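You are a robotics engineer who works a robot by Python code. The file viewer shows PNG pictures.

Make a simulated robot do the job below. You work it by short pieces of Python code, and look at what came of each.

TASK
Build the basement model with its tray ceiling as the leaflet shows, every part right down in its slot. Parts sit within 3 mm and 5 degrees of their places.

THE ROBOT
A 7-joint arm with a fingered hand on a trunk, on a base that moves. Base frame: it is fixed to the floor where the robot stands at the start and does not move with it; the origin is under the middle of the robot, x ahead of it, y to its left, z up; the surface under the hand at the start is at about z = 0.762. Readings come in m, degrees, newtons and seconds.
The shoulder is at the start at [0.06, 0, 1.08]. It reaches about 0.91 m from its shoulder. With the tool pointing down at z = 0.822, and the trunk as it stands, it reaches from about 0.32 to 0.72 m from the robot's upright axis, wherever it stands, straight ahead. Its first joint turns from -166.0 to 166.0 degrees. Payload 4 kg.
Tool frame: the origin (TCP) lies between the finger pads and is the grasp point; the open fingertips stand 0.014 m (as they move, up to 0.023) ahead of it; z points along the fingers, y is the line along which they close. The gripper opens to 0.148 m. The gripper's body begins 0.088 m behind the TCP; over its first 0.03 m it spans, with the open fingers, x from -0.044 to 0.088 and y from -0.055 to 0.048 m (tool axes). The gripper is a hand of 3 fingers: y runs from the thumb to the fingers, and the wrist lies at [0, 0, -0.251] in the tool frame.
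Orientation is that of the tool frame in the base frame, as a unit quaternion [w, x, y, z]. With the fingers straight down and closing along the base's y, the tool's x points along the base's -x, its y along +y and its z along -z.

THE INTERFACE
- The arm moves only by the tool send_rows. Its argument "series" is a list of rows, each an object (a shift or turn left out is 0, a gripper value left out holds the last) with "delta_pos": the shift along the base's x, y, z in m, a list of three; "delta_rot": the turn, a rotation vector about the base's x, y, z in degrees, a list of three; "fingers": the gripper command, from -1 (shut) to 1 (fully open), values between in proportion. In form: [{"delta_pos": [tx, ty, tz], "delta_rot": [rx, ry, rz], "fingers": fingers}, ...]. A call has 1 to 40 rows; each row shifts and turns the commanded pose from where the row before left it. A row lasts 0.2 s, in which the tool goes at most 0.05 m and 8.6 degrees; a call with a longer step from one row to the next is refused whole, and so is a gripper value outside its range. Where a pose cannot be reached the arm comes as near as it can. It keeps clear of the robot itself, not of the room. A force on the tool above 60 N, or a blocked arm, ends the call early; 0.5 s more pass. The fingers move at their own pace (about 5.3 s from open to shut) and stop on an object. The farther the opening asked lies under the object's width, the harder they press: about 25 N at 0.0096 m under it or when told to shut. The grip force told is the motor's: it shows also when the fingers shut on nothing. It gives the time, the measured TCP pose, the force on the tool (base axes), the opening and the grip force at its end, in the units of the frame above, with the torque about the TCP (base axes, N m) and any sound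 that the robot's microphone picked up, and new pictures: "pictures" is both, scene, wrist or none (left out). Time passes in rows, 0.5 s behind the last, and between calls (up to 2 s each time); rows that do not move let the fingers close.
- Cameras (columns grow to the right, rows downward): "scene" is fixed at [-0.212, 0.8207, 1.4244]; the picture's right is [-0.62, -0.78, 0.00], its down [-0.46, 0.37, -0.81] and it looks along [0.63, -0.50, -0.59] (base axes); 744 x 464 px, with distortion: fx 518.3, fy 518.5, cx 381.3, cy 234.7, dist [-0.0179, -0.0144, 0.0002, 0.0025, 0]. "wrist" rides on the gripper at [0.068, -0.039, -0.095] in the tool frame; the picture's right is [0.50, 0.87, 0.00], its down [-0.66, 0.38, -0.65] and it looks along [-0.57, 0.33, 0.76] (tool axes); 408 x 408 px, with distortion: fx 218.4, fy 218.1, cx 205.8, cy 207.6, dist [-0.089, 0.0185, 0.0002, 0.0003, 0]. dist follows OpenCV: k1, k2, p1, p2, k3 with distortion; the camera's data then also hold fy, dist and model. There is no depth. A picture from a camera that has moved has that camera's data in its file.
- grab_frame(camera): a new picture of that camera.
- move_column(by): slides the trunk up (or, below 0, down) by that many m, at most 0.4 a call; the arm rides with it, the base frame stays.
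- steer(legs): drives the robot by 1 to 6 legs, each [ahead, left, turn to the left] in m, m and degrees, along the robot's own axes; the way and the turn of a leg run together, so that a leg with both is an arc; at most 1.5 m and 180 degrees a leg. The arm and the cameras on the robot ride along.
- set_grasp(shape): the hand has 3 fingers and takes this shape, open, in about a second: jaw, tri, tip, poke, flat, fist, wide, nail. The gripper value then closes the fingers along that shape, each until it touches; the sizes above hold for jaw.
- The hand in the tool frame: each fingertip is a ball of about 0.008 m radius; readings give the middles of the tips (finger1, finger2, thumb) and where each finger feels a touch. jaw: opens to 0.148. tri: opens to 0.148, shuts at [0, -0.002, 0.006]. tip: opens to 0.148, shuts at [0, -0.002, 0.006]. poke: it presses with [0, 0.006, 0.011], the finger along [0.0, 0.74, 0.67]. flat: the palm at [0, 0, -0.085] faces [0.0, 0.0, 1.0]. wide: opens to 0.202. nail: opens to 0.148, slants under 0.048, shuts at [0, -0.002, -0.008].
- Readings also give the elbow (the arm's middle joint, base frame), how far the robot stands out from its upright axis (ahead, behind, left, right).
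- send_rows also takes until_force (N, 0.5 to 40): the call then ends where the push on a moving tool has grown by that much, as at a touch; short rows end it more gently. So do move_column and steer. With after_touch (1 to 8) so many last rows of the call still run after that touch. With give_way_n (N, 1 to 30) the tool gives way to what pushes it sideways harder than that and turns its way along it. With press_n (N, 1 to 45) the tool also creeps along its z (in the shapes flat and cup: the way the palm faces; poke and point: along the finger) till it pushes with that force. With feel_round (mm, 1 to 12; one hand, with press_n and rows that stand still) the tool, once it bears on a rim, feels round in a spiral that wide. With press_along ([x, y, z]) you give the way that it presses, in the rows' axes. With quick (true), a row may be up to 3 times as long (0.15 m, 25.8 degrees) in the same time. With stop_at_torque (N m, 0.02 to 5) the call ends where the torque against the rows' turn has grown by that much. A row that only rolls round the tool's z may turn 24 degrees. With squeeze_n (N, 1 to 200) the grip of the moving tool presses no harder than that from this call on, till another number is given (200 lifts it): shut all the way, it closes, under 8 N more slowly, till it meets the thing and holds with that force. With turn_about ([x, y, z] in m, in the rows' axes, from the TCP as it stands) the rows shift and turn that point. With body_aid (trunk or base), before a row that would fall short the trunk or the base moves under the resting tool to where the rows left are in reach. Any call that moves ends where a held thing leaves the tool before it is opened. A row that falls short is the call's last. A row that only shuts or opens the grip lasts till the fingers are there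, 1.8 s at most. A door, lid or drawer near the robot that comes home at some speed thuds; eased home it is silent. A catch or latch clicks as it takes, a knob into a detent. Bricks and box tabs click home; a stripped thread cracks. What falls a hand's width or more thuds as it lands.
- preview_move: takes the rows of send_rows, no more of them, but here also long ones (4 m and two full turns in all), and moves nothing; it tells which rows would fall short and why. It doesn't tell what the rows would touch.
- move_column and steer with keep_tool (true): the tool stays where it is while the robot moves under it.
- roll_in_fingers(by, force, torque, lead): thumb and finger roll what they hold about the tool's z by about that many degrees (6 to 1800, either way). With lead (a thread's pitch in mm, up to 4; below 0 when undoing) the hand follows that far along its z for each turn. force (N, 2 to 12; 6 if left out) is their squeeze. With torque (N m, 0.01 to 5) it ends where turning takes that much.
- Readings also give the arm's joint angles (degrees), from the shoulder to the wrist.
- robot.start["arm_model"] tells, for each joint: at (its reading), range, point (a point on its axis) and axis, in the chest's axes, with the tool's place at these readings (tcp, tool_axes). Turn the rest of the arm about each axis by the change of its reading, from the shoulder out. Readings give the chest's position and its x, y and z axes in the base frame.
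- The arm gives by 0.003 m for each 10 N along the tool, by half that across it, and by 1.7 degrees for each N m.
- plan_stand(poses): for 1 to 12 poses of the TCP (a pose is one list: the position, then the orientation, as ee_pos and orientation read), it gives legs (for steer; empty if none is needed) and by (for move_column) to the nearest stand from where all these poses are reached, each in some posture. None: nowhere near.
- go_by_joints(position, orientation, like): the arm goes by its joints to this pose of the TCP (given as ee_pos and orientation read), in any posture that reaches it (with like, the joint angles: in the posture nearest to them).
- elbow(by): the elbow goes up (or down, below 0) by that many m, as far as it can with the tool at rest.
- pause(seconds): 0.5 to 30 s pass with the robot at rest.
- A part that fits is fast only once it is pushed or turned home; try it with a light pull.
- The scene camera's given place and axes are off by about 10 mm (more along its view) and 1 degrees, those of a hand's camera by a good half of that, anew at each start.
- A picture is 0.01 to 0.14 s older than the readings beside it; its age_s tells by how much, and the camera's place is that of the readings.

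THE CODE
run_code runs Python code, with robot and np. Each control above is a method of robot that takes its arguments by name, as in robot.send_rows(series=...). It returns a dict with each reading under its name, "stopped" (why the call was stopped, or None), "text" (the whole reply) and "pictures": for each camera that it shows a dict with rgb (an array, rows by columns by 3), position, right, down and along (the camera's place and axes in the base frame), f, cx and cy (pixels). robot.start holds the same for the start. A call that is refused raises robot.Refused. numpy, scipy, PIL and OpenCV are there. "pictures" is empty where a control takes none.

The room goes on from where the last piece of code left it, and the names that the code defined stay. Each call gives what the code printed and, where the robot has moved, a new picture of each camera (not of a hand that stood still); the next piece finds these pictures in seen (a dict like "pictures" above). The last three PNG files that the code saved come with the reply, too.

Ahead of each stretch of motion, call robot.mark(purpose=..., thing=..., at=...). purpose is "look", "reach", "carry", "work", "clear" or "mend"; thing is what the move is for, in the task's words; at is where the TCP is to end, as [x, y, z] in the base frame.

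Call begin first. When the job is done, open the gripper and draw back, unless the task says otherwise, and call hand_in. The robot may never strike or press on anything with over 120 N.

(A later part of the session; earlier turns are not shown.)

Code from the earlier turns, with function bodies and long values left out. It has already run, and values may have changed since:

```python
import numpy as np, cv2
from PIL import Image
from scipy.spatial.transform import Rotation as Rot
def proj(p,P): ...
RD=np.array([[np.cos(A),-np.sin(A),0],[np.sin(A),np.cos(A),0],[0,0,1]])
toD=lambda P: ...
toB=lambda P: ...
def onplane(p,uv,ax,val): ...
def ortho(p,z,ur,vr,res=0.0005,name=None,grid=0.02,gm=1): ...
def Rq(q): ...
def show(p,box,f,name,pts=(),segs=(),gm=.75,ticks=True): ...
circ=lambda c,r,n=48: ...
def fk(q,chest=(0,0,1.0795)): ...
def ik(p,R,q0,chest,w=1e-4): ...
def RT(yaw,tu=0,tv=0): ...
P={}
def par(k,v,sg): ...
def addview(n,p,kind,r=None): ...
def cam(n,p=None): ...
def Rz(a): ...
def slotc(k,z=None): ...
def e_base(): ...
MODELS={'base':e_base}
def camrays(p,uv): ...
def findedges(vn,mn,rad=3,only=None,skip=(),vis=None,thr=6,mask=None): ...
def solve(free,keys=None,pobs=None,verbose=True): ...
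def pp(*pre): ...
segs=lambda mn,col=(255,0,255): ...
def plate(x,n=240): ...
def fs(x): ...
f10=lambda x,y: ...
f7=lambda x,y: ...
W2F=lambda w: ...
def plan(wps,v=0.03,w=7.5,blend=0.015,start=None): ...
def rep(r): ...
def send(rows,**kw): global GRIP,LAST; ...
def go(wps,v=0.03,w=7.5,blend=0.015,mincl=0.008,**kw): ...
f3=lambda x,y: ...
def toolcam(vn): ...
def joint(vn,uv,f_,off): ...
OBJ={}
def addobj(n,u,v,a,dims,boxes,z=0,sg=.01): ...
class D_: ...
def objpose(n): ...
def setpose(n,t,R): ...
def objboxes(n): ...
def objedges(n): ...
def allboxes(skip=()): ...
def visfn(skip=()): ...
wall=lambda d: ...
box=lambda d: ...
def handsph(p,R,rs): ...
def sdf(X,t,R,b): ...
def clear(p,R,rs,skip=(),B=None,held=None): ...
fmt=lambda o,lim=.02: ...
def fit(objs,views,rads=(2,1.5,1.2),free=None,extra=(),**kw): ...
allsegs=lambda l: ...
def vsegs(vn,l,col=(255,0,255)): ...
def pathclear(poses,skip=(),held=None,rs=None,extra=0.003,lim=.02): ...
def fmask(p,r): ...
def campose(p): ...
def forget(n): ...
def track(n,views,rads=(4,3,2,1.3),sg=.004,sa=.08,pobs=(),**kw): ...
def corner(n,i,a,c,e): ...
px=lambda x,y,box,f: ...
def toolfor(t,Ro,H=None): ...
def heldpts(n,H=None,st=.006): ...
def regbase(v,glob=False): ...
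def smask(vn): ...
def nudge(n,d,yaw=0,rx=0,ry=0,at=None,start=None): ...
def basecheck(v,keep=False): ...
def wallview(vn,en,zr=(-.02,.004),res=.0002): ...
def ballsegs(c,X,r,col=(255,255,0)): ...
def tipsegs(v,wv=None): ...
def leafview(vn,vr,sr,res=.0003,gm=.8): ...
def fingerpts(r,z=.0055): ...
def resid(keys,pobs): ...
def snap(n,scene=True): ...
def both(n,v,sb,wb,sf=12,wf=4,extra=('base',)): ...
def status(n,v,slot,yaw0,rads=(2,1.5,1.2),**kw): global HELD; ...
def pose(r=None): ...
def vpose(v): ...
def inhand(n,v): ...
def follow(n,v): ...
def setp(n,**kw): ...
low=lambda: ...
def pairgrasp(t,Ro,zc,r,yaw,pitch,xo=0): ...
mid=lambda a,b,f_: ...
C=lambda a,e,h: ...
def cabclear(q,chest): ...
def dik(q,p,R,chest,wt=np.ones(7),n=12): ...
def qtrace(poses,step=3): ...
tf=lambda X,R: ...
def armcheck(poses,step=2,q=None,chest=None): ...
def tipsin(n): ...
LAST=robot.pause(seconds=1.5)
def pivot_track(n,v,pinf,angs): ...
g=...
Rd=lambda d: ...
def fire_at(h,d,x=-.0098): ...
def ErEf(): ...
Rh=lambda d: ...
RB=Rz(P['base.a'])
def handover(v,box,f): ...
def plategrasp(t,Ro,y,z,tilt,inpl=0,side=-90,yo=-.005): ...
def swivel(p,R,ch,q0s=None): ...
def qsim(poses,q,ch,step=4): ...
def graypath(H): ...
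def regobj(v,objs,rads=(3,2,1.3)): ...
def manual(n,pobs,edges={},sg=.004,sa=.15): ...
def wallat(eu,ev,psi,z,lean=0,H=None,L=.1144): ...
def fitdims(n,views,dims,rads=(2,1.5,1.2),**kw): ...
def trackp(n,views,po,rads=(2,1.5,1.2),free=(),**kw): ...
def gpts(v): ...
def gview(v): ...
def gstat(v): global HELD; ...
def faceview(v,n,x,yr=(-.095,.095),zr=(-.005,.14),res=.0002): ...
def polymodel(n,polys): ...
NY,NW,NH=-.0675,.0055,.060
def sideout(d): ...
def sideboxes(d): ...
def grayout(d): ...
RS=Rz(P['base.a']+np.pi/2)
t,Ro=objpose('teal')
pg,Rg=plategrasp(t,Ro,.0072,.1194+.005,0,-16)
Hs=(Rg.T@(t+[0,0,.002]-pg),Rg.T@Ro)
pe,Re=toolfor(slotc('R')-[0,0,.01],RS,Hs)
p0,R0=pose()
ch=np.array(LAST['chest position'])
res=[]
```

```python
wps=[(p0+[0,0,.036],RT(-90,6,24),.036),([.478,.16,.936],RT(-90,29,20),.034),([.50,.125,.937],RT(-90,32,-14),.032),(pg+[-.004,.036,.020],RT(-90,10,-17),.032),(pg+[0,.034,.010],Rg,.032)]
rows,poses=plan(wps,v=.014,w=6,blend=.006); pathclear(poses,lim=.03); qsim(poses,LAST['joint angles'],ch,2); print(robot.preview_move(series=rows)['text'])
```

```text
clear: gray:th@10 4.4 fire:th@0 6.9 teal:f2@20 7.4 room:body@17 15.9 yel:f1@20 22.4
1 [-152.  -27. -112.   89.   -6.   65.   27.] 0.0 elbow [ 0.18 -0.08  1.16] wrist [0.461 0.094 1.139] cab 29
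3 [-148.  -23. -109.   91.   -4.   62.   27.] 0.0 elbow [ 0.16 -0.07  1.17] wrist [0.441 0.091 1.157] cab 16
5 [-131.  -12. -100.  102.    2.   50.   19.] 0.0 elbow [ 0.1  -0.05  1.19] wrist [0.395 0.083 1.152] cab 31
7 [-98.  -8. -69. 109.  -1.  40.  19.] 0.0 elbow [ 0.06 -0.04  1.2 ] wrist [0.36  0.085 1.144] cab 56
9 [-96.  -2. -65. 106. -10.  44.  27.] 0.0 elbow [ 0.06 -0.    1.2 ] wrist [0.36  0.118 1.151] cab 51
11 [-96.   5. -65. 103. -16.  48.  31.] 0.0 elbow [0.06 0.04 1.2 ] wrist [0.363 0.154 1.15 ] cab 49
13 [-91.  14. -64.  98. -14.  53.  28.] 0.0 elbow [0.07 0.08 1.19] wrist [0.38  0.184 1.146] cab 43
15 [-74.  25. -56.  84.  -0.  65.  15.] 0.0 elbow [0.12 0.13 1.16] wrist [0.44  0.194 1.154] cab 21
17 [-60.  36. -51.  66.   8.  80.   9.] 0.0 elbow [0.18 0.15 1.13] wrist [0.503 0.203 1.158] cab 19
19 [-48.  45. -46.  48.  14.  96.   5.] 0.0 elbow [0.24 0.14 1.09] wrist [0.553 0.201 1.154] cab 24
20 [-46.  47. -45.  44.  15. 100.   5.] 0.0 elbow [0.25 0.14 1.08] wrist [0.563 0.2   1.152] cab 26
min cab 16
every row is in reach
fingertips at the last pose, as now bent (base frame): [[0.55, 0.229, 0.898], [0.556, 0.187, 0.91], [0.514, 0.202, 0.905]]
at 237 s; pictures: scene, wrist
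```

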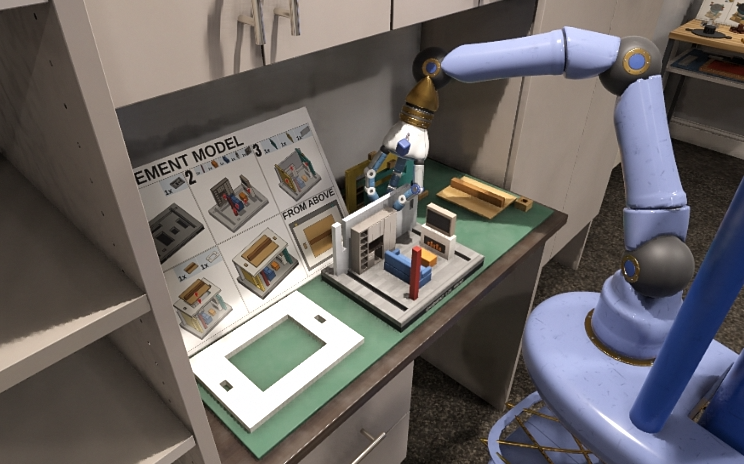

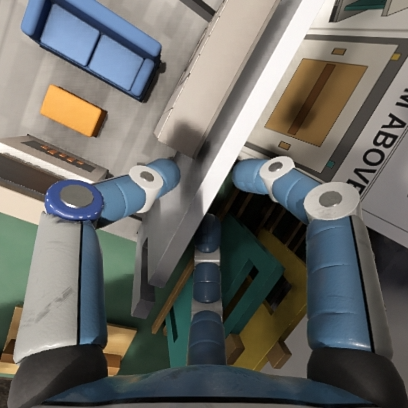

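```python
wps=[(p0+[0,0,.038],RT(-90,7,24),.036),([.478,.16,.942],RT(-90,29,20),.034),([.502,.125,.943],RT(-90,32,-14),.032),(pg+[-.004,.036,.020],RT(-90,10,-17),.032),(pg+[0,.034,.011],Rg,.032)]
rows,poses=plan(wps,v=.014,w=6,blend=.006); pathclear(poses,lim=.03)
robot.mark(purpose='reach',thing='teal side wall',at=toB(pg).tolist())
go(wps,v=.014,w=6,blend=.006)
snap('w69'); regbase('w69'); track('teal',['w69','s69'],(3,2,1.3)); tipsin('teal')
both(['teal','gray'],'69',(320,120,440,285),(0,0,408,408),6,2.4,extra=('yel','base'))
```

```text
clear: gray:f1@0 6.4 fire:th@0 6.9 teal:f2@20 7.9 room:body@4 14.2 yel:f1@20 22.9
rows 21 cabinet mm [36 20 18 41 48 43 43 24 15 21 24] min 15 ik err 0.0 q [-46.  47. -45.  44.  15. 100.   5.]
t 242.1 stop: None | pos [562.4 129.2 911. ] yaw -89.1 zaxis [-0.0013 -0.2708 -0.9626] F [-0.5 -0.   0.5] T [0.02 0.03 0.  ] w 0.0329 grip 0.0
   tips [[20.5, 12.4, 5.5], [-21.2, 11.8, 5.8], [0.4, -23.8, 6.2]] q [-45.4, 46.1, -43.5, 44.3, 14.3, 99.6, 5.1] chest z 0.8651 cab 25
    ["joints allow a turn about the tool's z of: [180.0, -190.0]"]
w69.tx -0.2±0.3; w69.rx 1.2±1.3; w69.ty -0.6±0.4; w69.ry -0.1±1.3; w69.tz -0.3±0.4; w69.rz -0.4±1.3
n 207 median px 0.14414376915150254
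teal pos [559.2  87.9 771.9] yaw,rx,ry [ 0.76 -0.12  0.03] sd [0.28 0.28 0.19 0.06 0.11 0.14]
tips in part [[17.3, 60.7, 129.0], [16.9, 20.5, 139.9], [-18.8, 41.0, 133.9]]
at 242 s; pictures: scene, wrist, a.png
```

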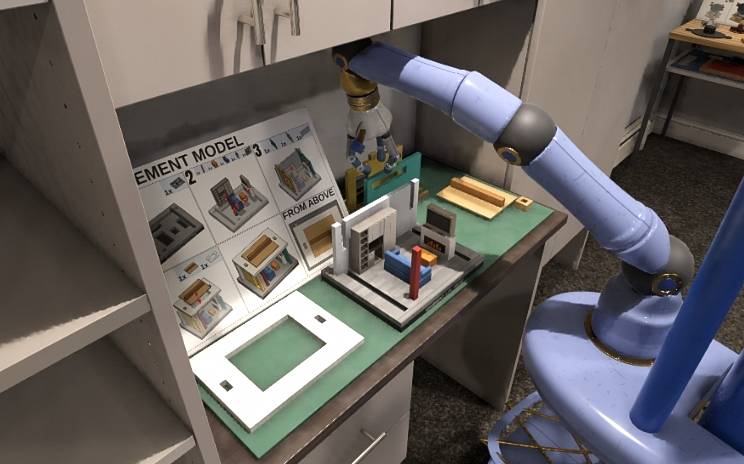

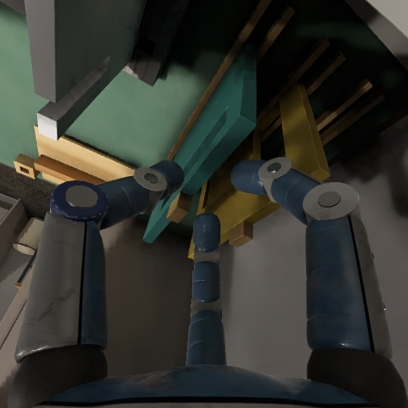

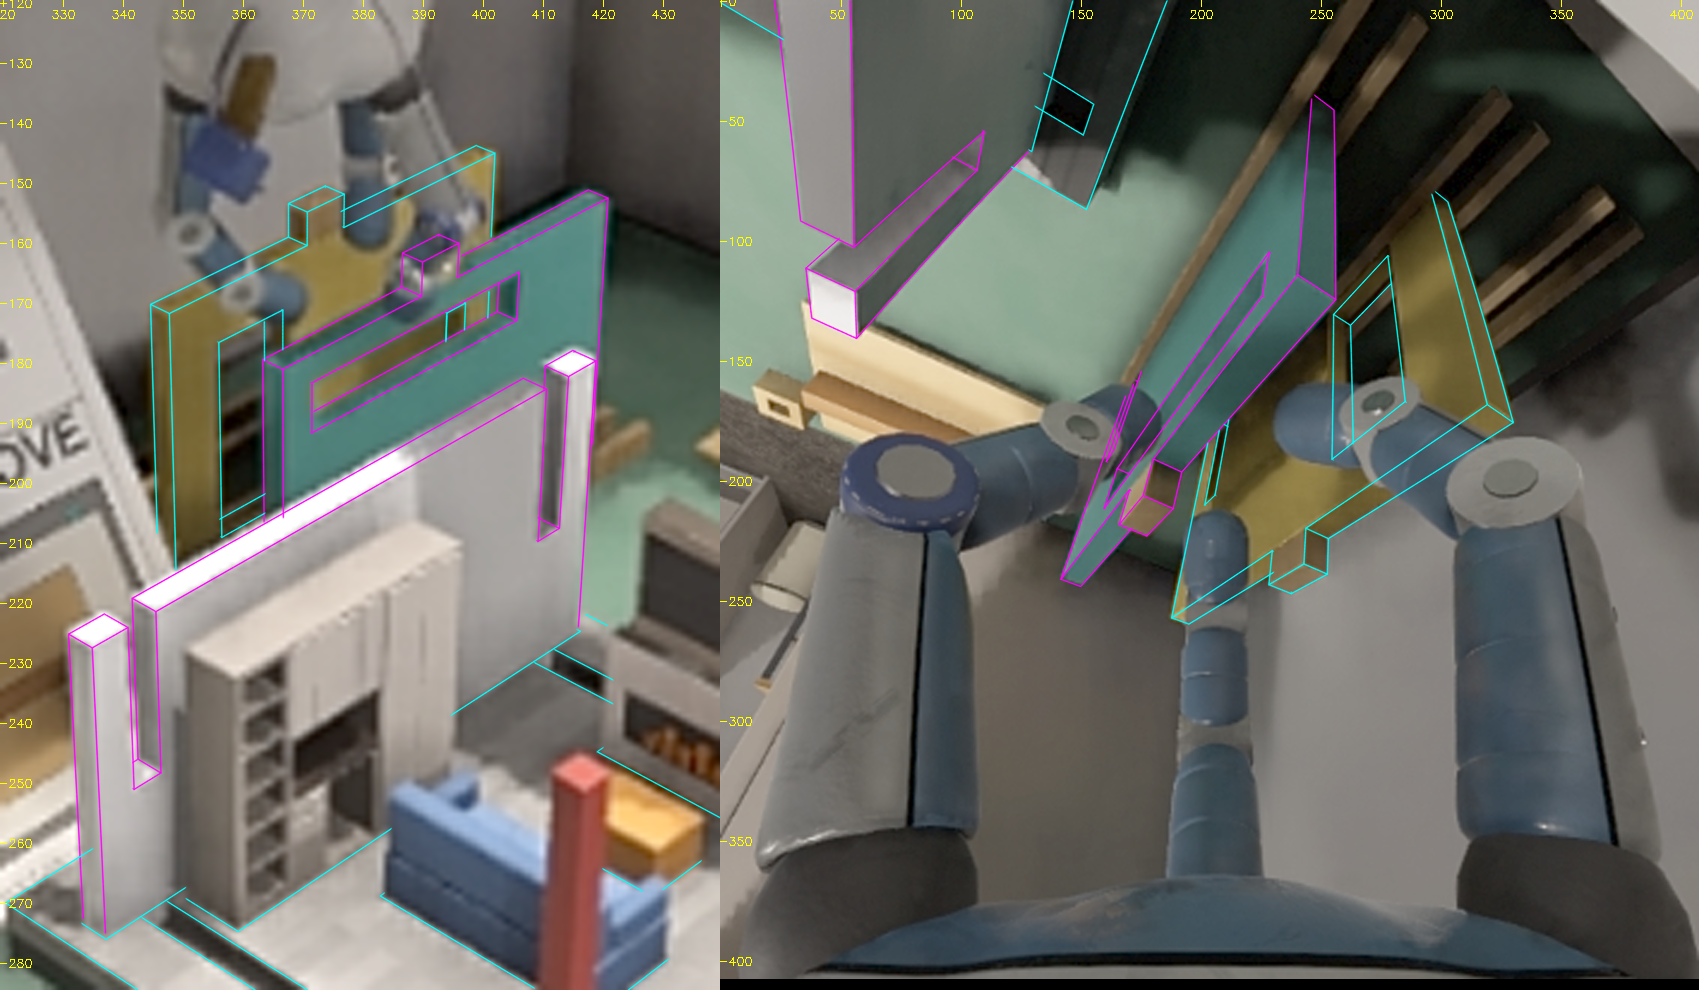

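```python
setpose('teal',np.array([.5592,.0879,.7715]),Rz(np.radians(.76))); t,Ro=objpose('teal')
pg,Rg=plategrasp(t,Ro,.0072,.1194+.0045,0,-16,yo=-.0055)
r=go([(pg+[.0005,.012,.004],Rg,.032),(pg,Rg,.029)],v=.008,blend=.003); tipsin('teal')
p0,R0=pose(); e=pg-p0; print(e*1000)
send([{'fingers':-1,'delta_pos':toB(e*(abs(e)>.0008)).tolist()},{'fingers':-1},{},{}],squeeze_n=16)
snap('w70'); regbase('w70'); track('teal',['w70','s70'],(6,4,3,2,1.3)); tipsin('teal'); HELD=inhand('teal','w70')
both(['teal'],'70',(345,120,440,240),(100,0,340,300),8,3.2,extra=())
```

```text
rows 7 cabinet mm [25 29 33 36] min 26 ik err 0.0 q [-45.  44. -44.  52.  13.  94.   2.]
t 243.8 stop: None | pos [564.5  96.1 901. ] yaw -89.6 zaxis [ 0.0028 -0.2741 -0.9617] F [-0.   1.4  0.5] T [ 0.    0.02 -0.02] w 0.0287 grip 0.2
   tips [[18.8, 11.0, 5.5], [-18.2, 11.0, 6.6], [0.5, -22.5, 5.9]] q [-45.3, 43.2, -44.2, 52.5, 12.5, 93.8, 2.4] chest z 0.8651 cab 36
    ["joints allow a turn about the tool's z of: [190.0, -190.0]"]
tips in part [[17.8, 24.8, 119.5], [17.6, -11.0, 128.8], [-15.8, 7.3, 124.2]]
[-1.2255  0.3272 -0.8341]
t 245.1 stop: None | pos [564.3  96.4 899.8] yaw -89.6 zaxis [ 0.0028 -0.2766 -0.961 ] F [-0.3 -0.7 -0.1] T [ 0.02  0.04 -0.01] w 0.0129 grip 15.3
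   tips [[5.8, 6.8, 1.9], [-5.6, 6.8, 4.2], [0.1, -13.1, 4.6]] q [-45.7, 42.9, -44.2, 53.4, 12.4, 93.4, 2.4] chest z 0.865 cab 37
    ['mean force: [0.04, -0.22, 0.29]', 'touch: [[0.0042, 0.0036, 0.0028], [-0.0041, 0.0036, 0.0036], [0.0003, -0.0081, 0.0052]]', "joints allow a turn about the tool's z of: [190.0, -190.0]"]
w70.tx 0.6±0.3; w70.rx 0.1±1.3; w70.ty -0.1±0.4; w70.ry 0.8±1.4; w70.tz 0.1±0.4; w70.rz 0.8±1.4
n 204 median px 0.20097249614674717
teal pos [559.7  87.8 772.3] yaw,rx,ry [1.   0.48 0.35] sd [0.23 0.24 0.2  0.08 0.12 0.13]
tips in part [[10.5, 14.3, 123.9], [10.4, 2.8, 124.9], [-9.4, 8.3, 122.8]]
in hand [ 27.2  -4.5 124.7]
at 245 s; pictures: scene, wrist, a.png
```

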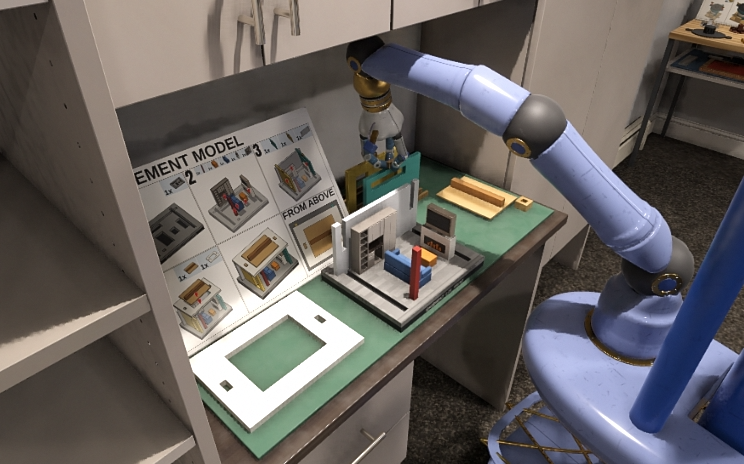

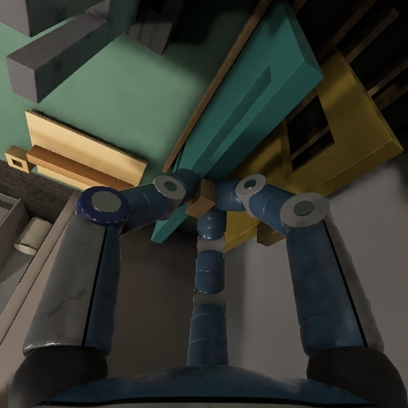

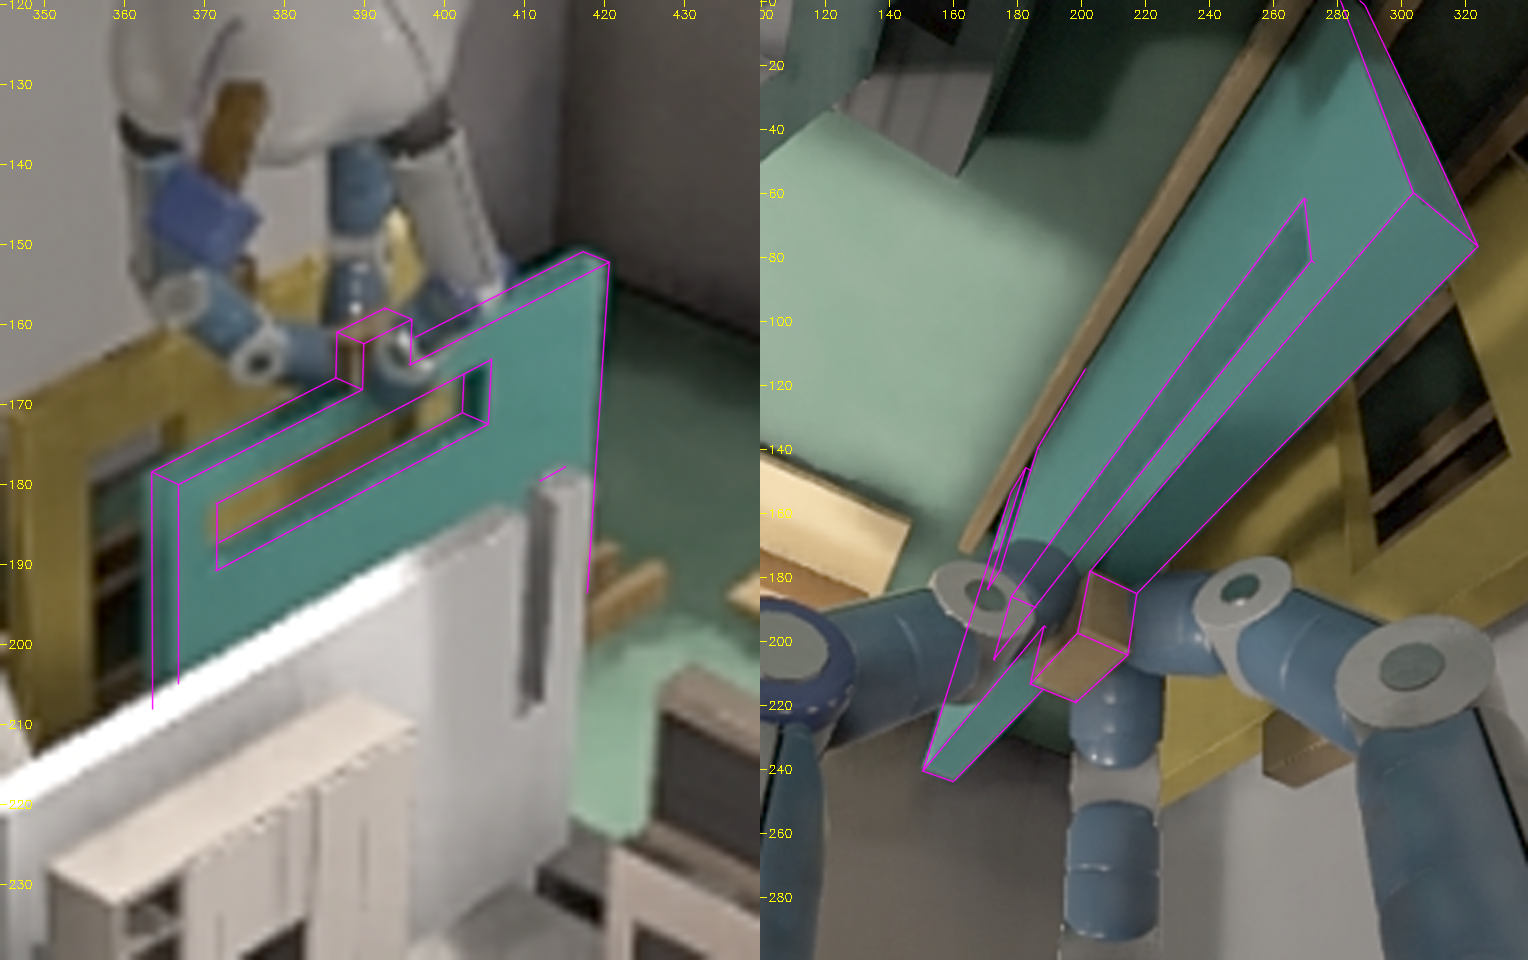

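```python
rb=objboxes('room').tolist()+[[.383,.43,-.02,.12,.465,1.],[.383,.43,.42,.54,.48,1.],[.42,.9,-.3,.9,.444,1.]]
OBJ['room']['boxes']=lambda d:rb
def sideat(u,v,th,z,lean=0,pitch=0,H=None):
    Rw=Rz(np.radians(th))@Rot.from_euler('yx',[-lean,-pitch],degrees=True).as_matrix(); return toolfor(np.array([u,v,z]),Rw,H)
p0,R0=pose(); sR=slotc('R')
wps=[(p0+[0,-.002,.02],R0),sideat(.555,.04,10,.792,2),sideat(.528,.01,40,.793,7),sideat(.47,.02,75,.797,8),sideat(.40,.04,90,.815,3),sideat(.385,.07,90.6,.915),sideat(sR[0]-.006,sR[1]-.01,90.6,.92),toolfor(sR+[0,0,.1165],RS)]
rows,poses=plan(wps,v=.016,w=5.5,blend=.008); pathclear(poses,skip=('teal',),held=heldpts('teal'),rs=.012,lim=.03); qsim(poses,LAST['joint angles'],ch,3); print(robot.preview_move(series=rows)['text'])
for i in range(5): print(fmt(clear(*poses[i][:2],.012,skip=('teal',),held=heldpts('teal')),.02),np.round((poses[i][0]-p0)*1000,1))
```

```text
clear: rails:held@1 0.0 room:held@0 1.6 plate:held@7 2.2 gray:held@33 7.1 tray:held@12 21.6 tv:held@33 22.8 yel:f1@0 24.5
2 [-45.  40. -45.  54.  11.  93.  -2.] 0.0 elbow [0.23 0.12 1.11] wrist [0.553 0.15  1.161] cab 18
5 [-49.  30. -45.  71.   6.  79. -13.] 0.0 elbow [0.19 0.1  1.14] wrist [0.515 0.107 1.16 ] cab 11
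8 [-52.  18. -44.  86.   1.  68. -28.] 0.0 elbow [0.14 0.07 1.18] wrist [0.467 0.069 1.159] cab 10
11 [-51.   9. -42.  96.  -1.  61. -43.] 0.0 elbow [0.1  0.03 1.19] wrist [0.428 0.035 1.159] cab 16
14 [-50.   2. -41. 102.   0.  58. -60.] 0.0 elbow [0.07 0.   1.2 ] wrist [0.397 0.011 1.161] cab 22
17 [-51.  -5. -40. 107.  -1.  59. -73.] 0.0 elbow [ 0.05 -0.02  1.2 ] wrist [ 0.368 -0.001  1.166] cab 34
20 [-53. -13. -34. 111.  -8.  63. -73.] 0.0 elbow [ 0.01 -0.05  1.2 ] wrist [0.331 0.018 1.179] cab 44
23 [-55. -15. -30. 107. -10.  70. -71.] 0.0 elbow [ 0.   -0.06  1.2 ] wrist [0.315 0.038 1.214] cab 38
26 [-56. -14. -27.  99. -11.  78. -68.] 0.0 elbow [ 0.01 -0.05  1.2 ] wrist [0.308 0.059 1.258] cab 40
29 [-57. -11. -24.  92. -11.  83. -66.] 0.0 elbow [ 0.02 -0.04  1.2 ] wrist [0.309 0.091 1.285] cab 39
32 [-58.  -6. -22.  88.  -9.  83. -63.] 0.0 elbow [ 0.04 -0.01  1.2 ] wrist [0.321 0.131 1.283] cab 27
33 [-58.  -5. -22.  88.  -9.  82. -62.] 0.0 elbow [ 0.04 -0.01  1.2 ] wrist [0.324 0.136 1.279] cab 24
min cab 9
every row is in reach
fingertips at the last pose, as now bent (base frame): [[0.365, 0.198, 1.034], [0.377, 0.199, 1.037], [0.375, 0.179, 1.033]]
rails:held 0.2 room:held 6.2 [-0.  -0.7  6.1]
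rails:held 2.9 room:held 16.2 [-0.6 -4.2 16.1]
rails:held 6.7 room:body 13.0 [ -3.6 -16.2  19.8]
rails:held 6.9 room:body 13.2 [ -7.4 -31.3  19.8]
rails:held 7.0 room:body 13.6 [-11.9 -45.   19.7]
at 245 s; pictures: scene, wrist
```

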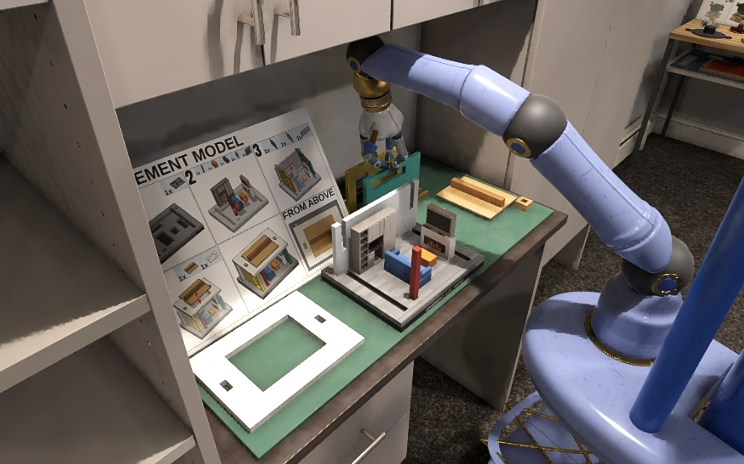

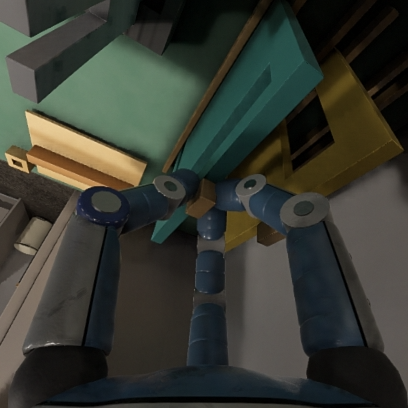

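```python
wps=[(p0+[0,-.001,.021],R0),sideat(.562,.045,4,.792,10),sideat(.55,.005,25,.793,16),sideat(.515,-.008,55,.796,14),sideat(.46,.005,80,.80,8),sideat(.40,.04,90,.818,2),sideat(.385,.07,90.6,.915),sideat(sR[0]-.006,sR[1]-.01,90.6,.92),toolfor(sR+[0,0,.118],RS)]
rows,poses=plan(wps,v=.016,w=5.5,blend=.008); pathclear(poses,skip=('teal',),held=heldpts('teal'),rs=.012,lim=.03); qsim(poses,LAST['joint angles'],ch,3); print(robot.preview_move(series=rows)['text'])
```

```text
clear: rails:held@1 0.1 room:held@0 1.6 gray:held@35 8.5 tray:held@15 14.9 plate:held@8 18.6 tv:held@35 24.3 yel:f1@0 24.5
2 [-48.  39. -46.  58.  10.  90.   1.] 0.0 elbow [0.22 0.12 1.11] wrist [0.543 0.152 1.161] cab 18
5 [-57.  24. -50.  82.   3.  69.  -3.] 0.0 elbow [0.15 0.1  1.16] wrist [0.479 0.104 1.154] cab 15
8 [-57.  11. -49.  97.  -2.  55. -18.] 0.0 elbow [0.11 0.04 1.19] wrist [0.429 0.041 1.148] cab 26
11 [-54.   5. -48. 101.   2.  53. -40.] 0.0 elbow [0.09 0.02 1.2 ] wrist [0.409 0.001 1.15 ] cab 28
14 [-50.   2. -48. 103.   7.  54. -62.] 0.0 elbow [0.08 0.   1.2 ] wrist [ 0.397 -0.032  1.154] cab 28
17 [-51.  -2. -46. 105.   4.  58. -76.] 0.0 elbow [ 0.06 -0.02  1.2 ] wrist [ 0.379 -0.031  1.161] cab 30
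20 [-54.  -8. -42. 108.  -3.  61. -77.] 0.0 elbow [ 0.03 -0.04  1.2 ] wrist [ 0.355 -0.01   1.172] cab 36
23 [-55. -14. -33. 111. -10.  65. -72.] 0.0 elbow [ 0.01 -0.06  1.2 ] wrist [0.323 0.026 1.186] cab 45
26 [-56. -15. -29. 104. -12.  72. -69.] 0.0 elbow [ 0.01 -0.06  1.2 ] wrist [0.313 0.047 1.227] cab 36
29 [-57. -14. -27.  96. -12.  81. -67.] 0.0 elbow [ 0.01 -0.05  1.2 ] wrist [0.306 0.067 1.271] cab 42
32 [-59.  -9. -25.  90. -11.  83. -64.] 0.0 elbow [ 0.03 -0.03  1.2 ] wrist [0.313 0.105 1.286] cab 35
35 [-60.  -5. -24.  87.  -9.  82. -62.] 0.0 elbow [ 0.04 -0.01  1.2 ] wrist [0.324 0.136 1.281] cab 24
min cab 14
every row is in reach
fingertips at the last pose, as now bent (base frame): [[0.365, 0.198, 1.036], [0.377, 0.199, 1.039], [0.374, 0.179, 1.035]]
at 245 s; pictures: scene, wrist
```

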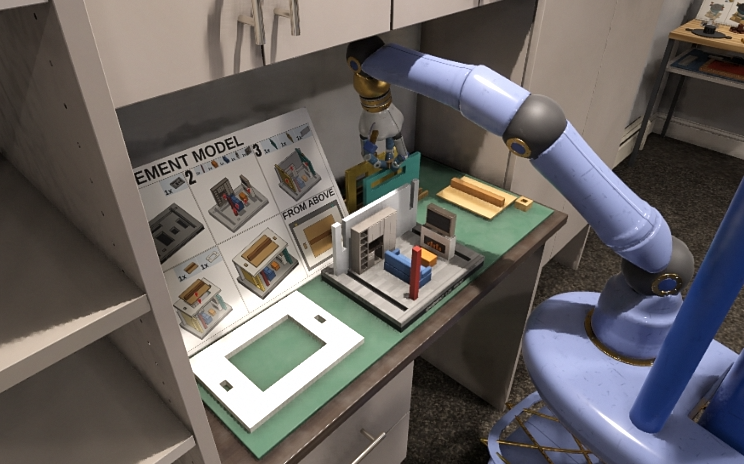

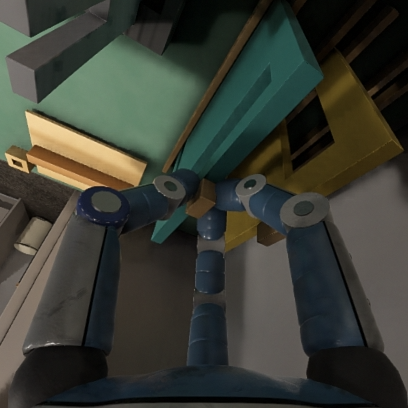

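```python
robot.mark(purpose='carry',thing='teal side wall',at=toB(toolfor(sR-[0,0,.01],RS)[0]).tolist())
go([(p0+[0,0,.020],R0)],v=.008)
snap('w71'); follow('teal','w71'); regbase('w71'); track('teal',['w71','s71'],(6,4,3,2,1.3)); tipsin('teal'); H0=HELD; HELD=inhand('teal','w71'); print(np.degrees(Rot.from_matrix(H0[1].T@HELD[1]).as_rotvec()))
both(['teal'],'71',(345,120,440,240),(100,0,340,300),8,3.2,extra=())
```

```text
rows 5 cabinet mm [35 24 17] min 17 ik err 0.0 q [-44.  44. -44.  48.  13.  98.   2.]
t 246.4 stop: None | pos [563.4  97.2 920.4] yaw -89.6 zaxis [ 0.0028 -0.2766 -0.961 ] F [ 1.1  0.5 -0.3] T [-0.01  0.02  0.  ] w 0.0111 grip 16.4
   tips [[5.5, 6.7, 3.5], [-5.1, 5.6, 3.8], [-0.5, -14.3, 6.5]] q [-44.0, 43.3, -43.9, 48.3, 12.5, 97.4, 2.3] chest z 0.8651 cab 17
    ['touch: [[0.0046, 0.0015, 0.0053], [-0.005, 0.002, 0.0057], [0.0006, -0.0085, 0.0058]]', "joints allow a turn about the tool's z of: [180.0, -190.0]"]
w71.tx 0.6±0.3; w71.rx 0.8±1.3; w71.ty -0.4±0.4; w71.ry 0.8±1.4; w71.tz -0.2±0.4; w71.rz 0.9±1.4
n 226 median px 0.14365432911245363
teal pos [564.9  89.2 792.3] yaw,rx,ry [ 1.47 -0.02 -2.36] sd [0.13 0.16 0.17 0.06 0.09 0.07]
tips in part [[11.2, 12.6, 122.8], [10.0, 2.4, 125.5], [-10.0, 6.4, 122.5]]
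in hand [ 27.5   0.7 125.4]
[-0.4064 -2.7324  0.5039]
at 246 s; pictures: scene, wrist, a.png
```

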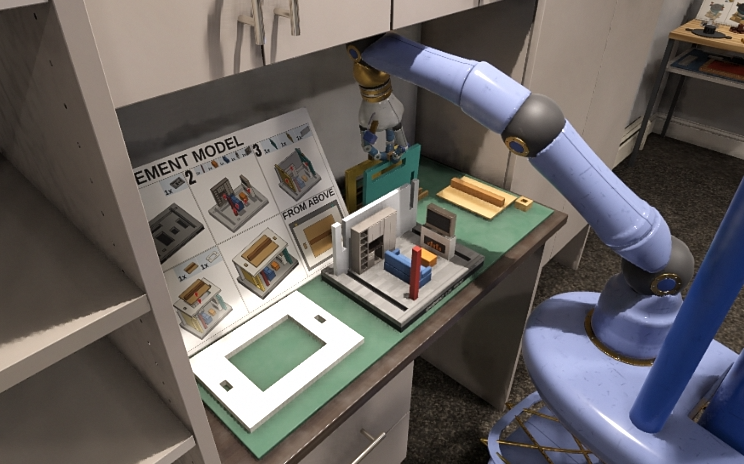

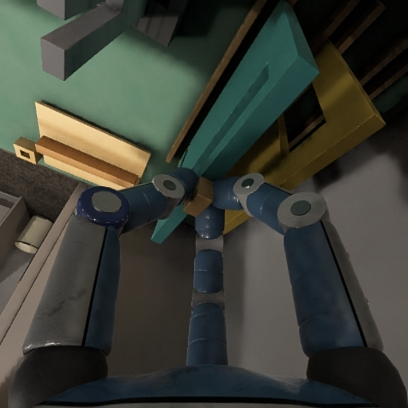

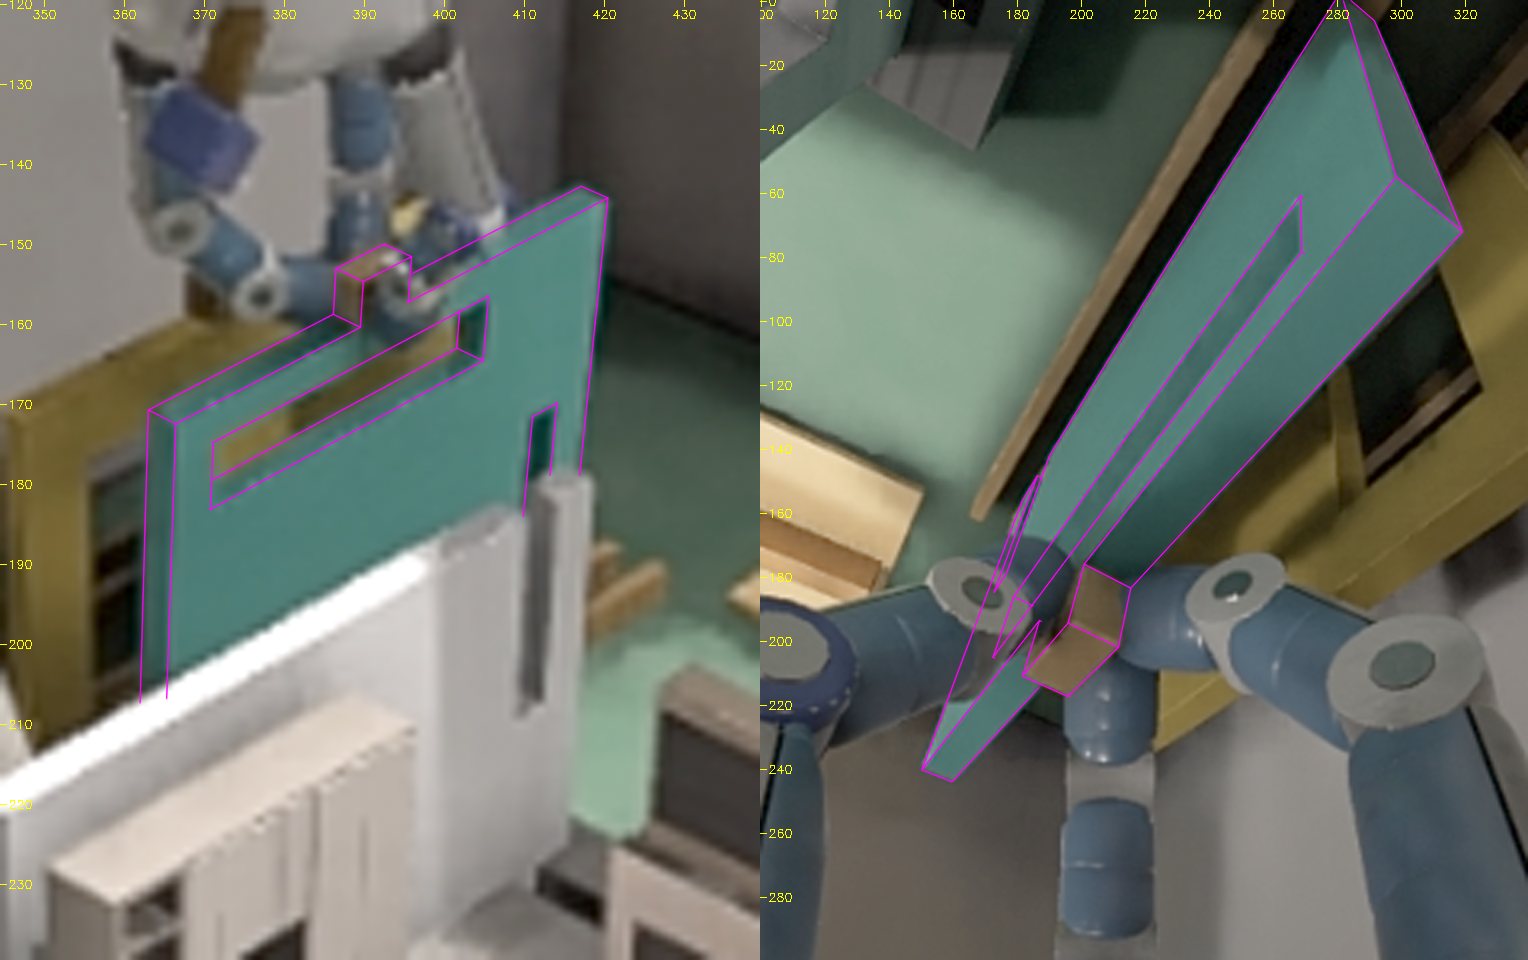

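```python
wps=[sideat(.567,.045,4,.793,13),sideat(.554,.004,25,.794,18),sideat(.517,-.010,55,.797,16),sideat(.46,.003,80,.80,10),sideat(.40,.04,90,.818,3),sideat(.385,.07,90.6,.915),sideat(sR[0]-.006,sR[1]-.01,90.6,.92),toolfor(sR+[0,0,.118],RS)]
rows,poses=plan(wps,v=.016,w=5.5,blend=.008); c_=pathclear(poses,skip=('teal',),held=heldpts('teal'),rs=.012,lim=.03); assert c_>.006
go(wps,v=.016,w=5.5,blend=.008)
H0=HELD; status('teal','72','R',90,rads=(5,4,3,2,1.3)); tipsin('teal'); print(np.degrees(Rot.from_matrix(H0[1].T@HELD[1]).as_rotvec()))
both(['teal'],'72',(380,100,500,270),(0,0,408,408),6,2.5,extra=('base','gray'))
```

```text
clear: rails:held@2 6.6 gray:held@35 8.5 room:body@0 12.1 tray:held@14 15.4 plate:held@7 22.1 tv:held@35 24.3
rows 36 cabinet mm [17 14 13 18 24 24 25 25 26 30 34 40 37 33 37 39 32 24] min 13 ik err 0.0 q [-59.  -3. -22.  86. -11.  84. -61.]
t 254.0 stop: None | pos [ 395.   137.7 1039.2] yaw -0.6 zaxis [ 0.2734 -0.0359 -0.9612] F [-0.1 -0.6 -1.4] T [-0.   -0.02  0.  ] w 0.0112 grip 16.2
   tips [[7.0, 5.2, 2.8], [-7.2, 5.4, 3.1], [-0.5, -14.3, 6.5]] q [-59.1, -3.7, -22.4, 86.1, -10.8, 84.4, -61.3] chest z 0.8653 cab 22
    ['touch: [[0.0052, 0.0004, 0.0054], [-0.0059, 0.0, 0.0055], [-0.0009, -0.0099, 0.0059]]', "joints allow a turn about the tool's z of: [230.0, -110.0]"]
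w72.tx 0.1±0.3; w72.rx 2.3±1.0; w72.ty -0.8±0.4; w72.ry -1.4±0.9; w72.tz 0.1±0.3; w72.rz -0.8±1.1
n 290 median px 0.20987001139106434
teal pos [405.7 133.3 912.5] yaw,rx,ry [90.25 -0.05  0.09] sd [0.12 0.12 0.09 0.06 0.07 0.07]
in hand [ 26.   -1.1 125.4]
   ERR mm [  1.13  -0.6  117.63] yaw -0.40 tool [ 396.3  138.5 1040.1]
tips in part [[10.2, 15.1, 122.9], [10.3, 1.4, 126.5], [-9.4, 7.1, 122.0]]
[-0.2917  0.5836 -0.2803]
at 254 s; pictures: scene, wrist, a.png
```

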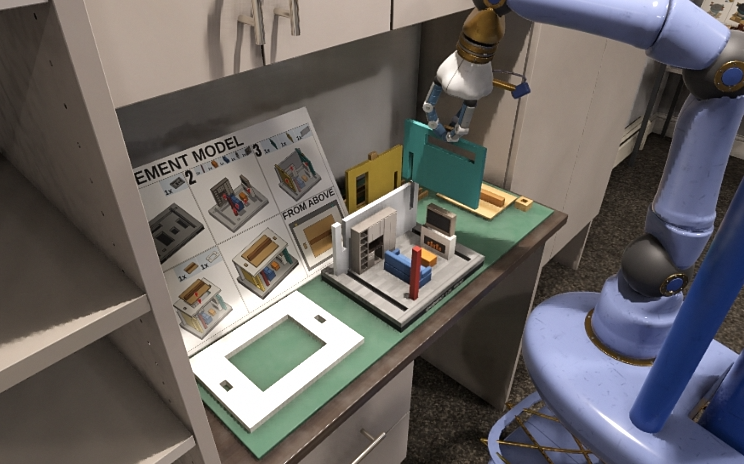

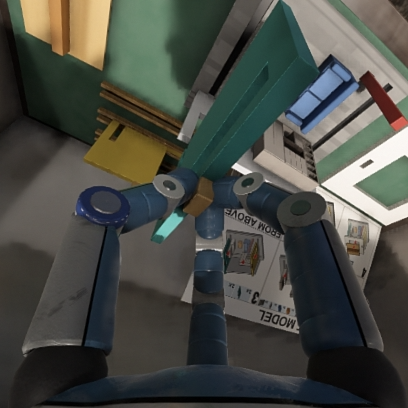

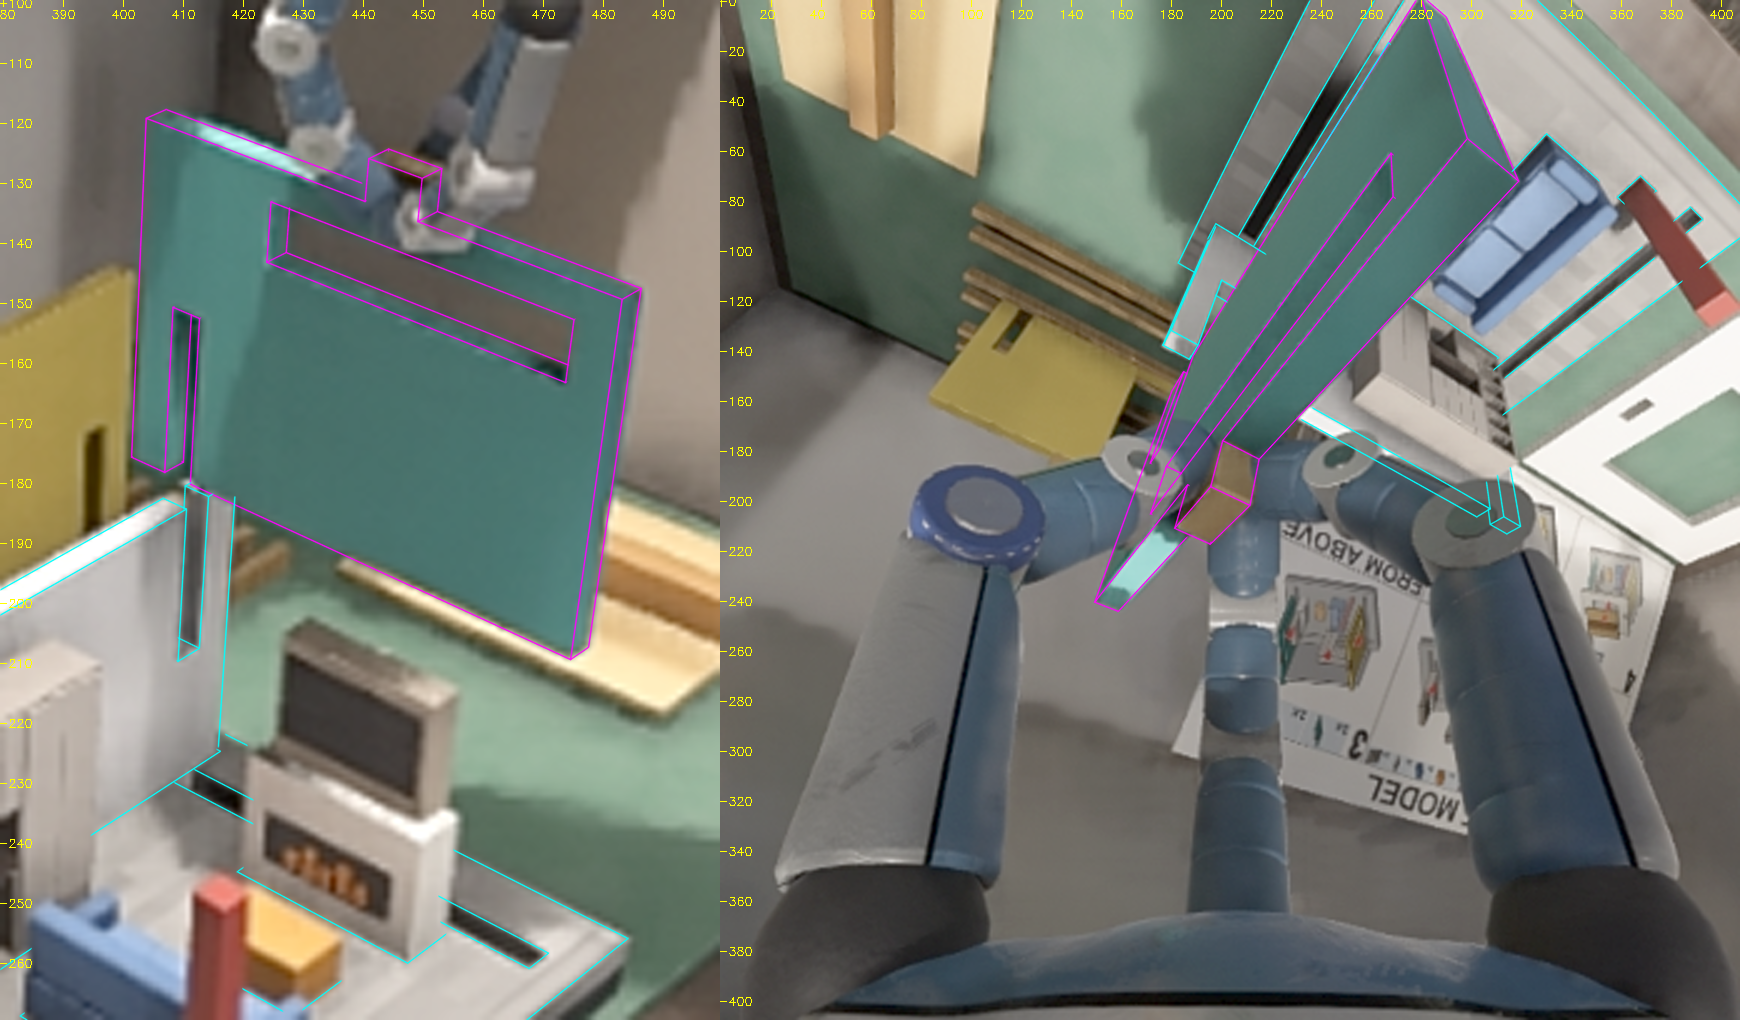

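```python
go([toolfor(sR+[0,0,.113],RS),toolfor(sR+[0,0,.053],RS)],v=.005,blend=0,until_force=3)
def sstat(n,v,slot,**kw):
    status(n,v,slot,90,rads=(3,2,1.3),**kw)
    t,R=objpose(n); g0=objpose('gray'); track('gray',['w'+v,'s'+v],(2,1.3),sg=.0003,sa=.02,skip=['bot'])
    print('   ends (u,v,z in base axes): front',np.round((t+R@[0,.0874,0]-slotc(slot))@RB*1000,1),'notch',np.round((t+R@[0,NY,0]-slotc(slot))@RB*1000,1))
    tg,Rg_=objpose('gray'); print('   notch top vs grey wall',np.round((t+R@[0,NY,NH]-tg)@Rg_*1000,1),'notch foot',np.round((t+R@[0,NY,0]-tg)@Rg_*1000,1)); setpose('gray',*g0)
sstat('teal','73','R')
both(['teal'],'73',(385,140,495,270),(100,0,340,260),8,4,extra=('base','gray'))
```

```text
rows 15 cabinet mm [20 21 21 21 21 21 23 25] min 21 ik err 0.0 q [-59.  -5. -22.  99. -12.  73. -59.]
t 257.4 stop: None | pos [394.9 136.4 974.9] yaw -0.1 zaxis [ 0.2811 -0.0389 -0.9589] F [-0.7  0.1 -1.3] T [-0.03 -0.01  0.03] w 0.0112 grip 15.4
   tips [[7.0, 5.2, 2.8], [-7.2, 5.4, 3.1], [-0.5, -14.3, 6.5]] q [-58.4, -5.7, -21.2, 99.5, -12.4, 72.9, -58.8] chest z 0.8653 cab 28
    ['touch: [[0.0061, 0.0005, 0.0049], [-0.0065, 0.0016, 0.0047], [0.0005, -0.0094, 0.0063]]', "joints allow a turn about the tool's z of: [230.0, -110.0]"]
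w73.tx 0.1±0.3; w73.rx -0.4±1.1; w73.ty -0.0±0.3; w73.ry 0.1±1.0; w73.tz 0.2±0.2; w73.rz 0.3±1.1
n 253 median px 0.2049254402420547
teal pos [405.7 132.6 848.3] yaw,rx,ry [90.8  -0.47  0.32] sd [0.13 0.14 0.11 0.06 0.08 0.08]
in hand [ 25.9   0.4 125.1]
   ERR mm [ 1.21 -1.24 53.45] yaw 0.16 tool [395.5 137.4 975.6]
n 127 median px 0.22023010092048653
gray pos [471.2 229.4 784.7] yaw,rx,ry [0.66 0.03 0.46] sd [0.25 0.16 0.2  0.11 0.11 0.19]
   ends (u,v,z in base axes): front [-86.2  -1.5  52.7] notch [68.7 -1.1 54. ]
   notch top vs grey wall [ -0.5 -95.4 124.2] notch foot [  0.5 -95.8  64.2]
at 257 s; pictures: scene, wrist, a.png
```

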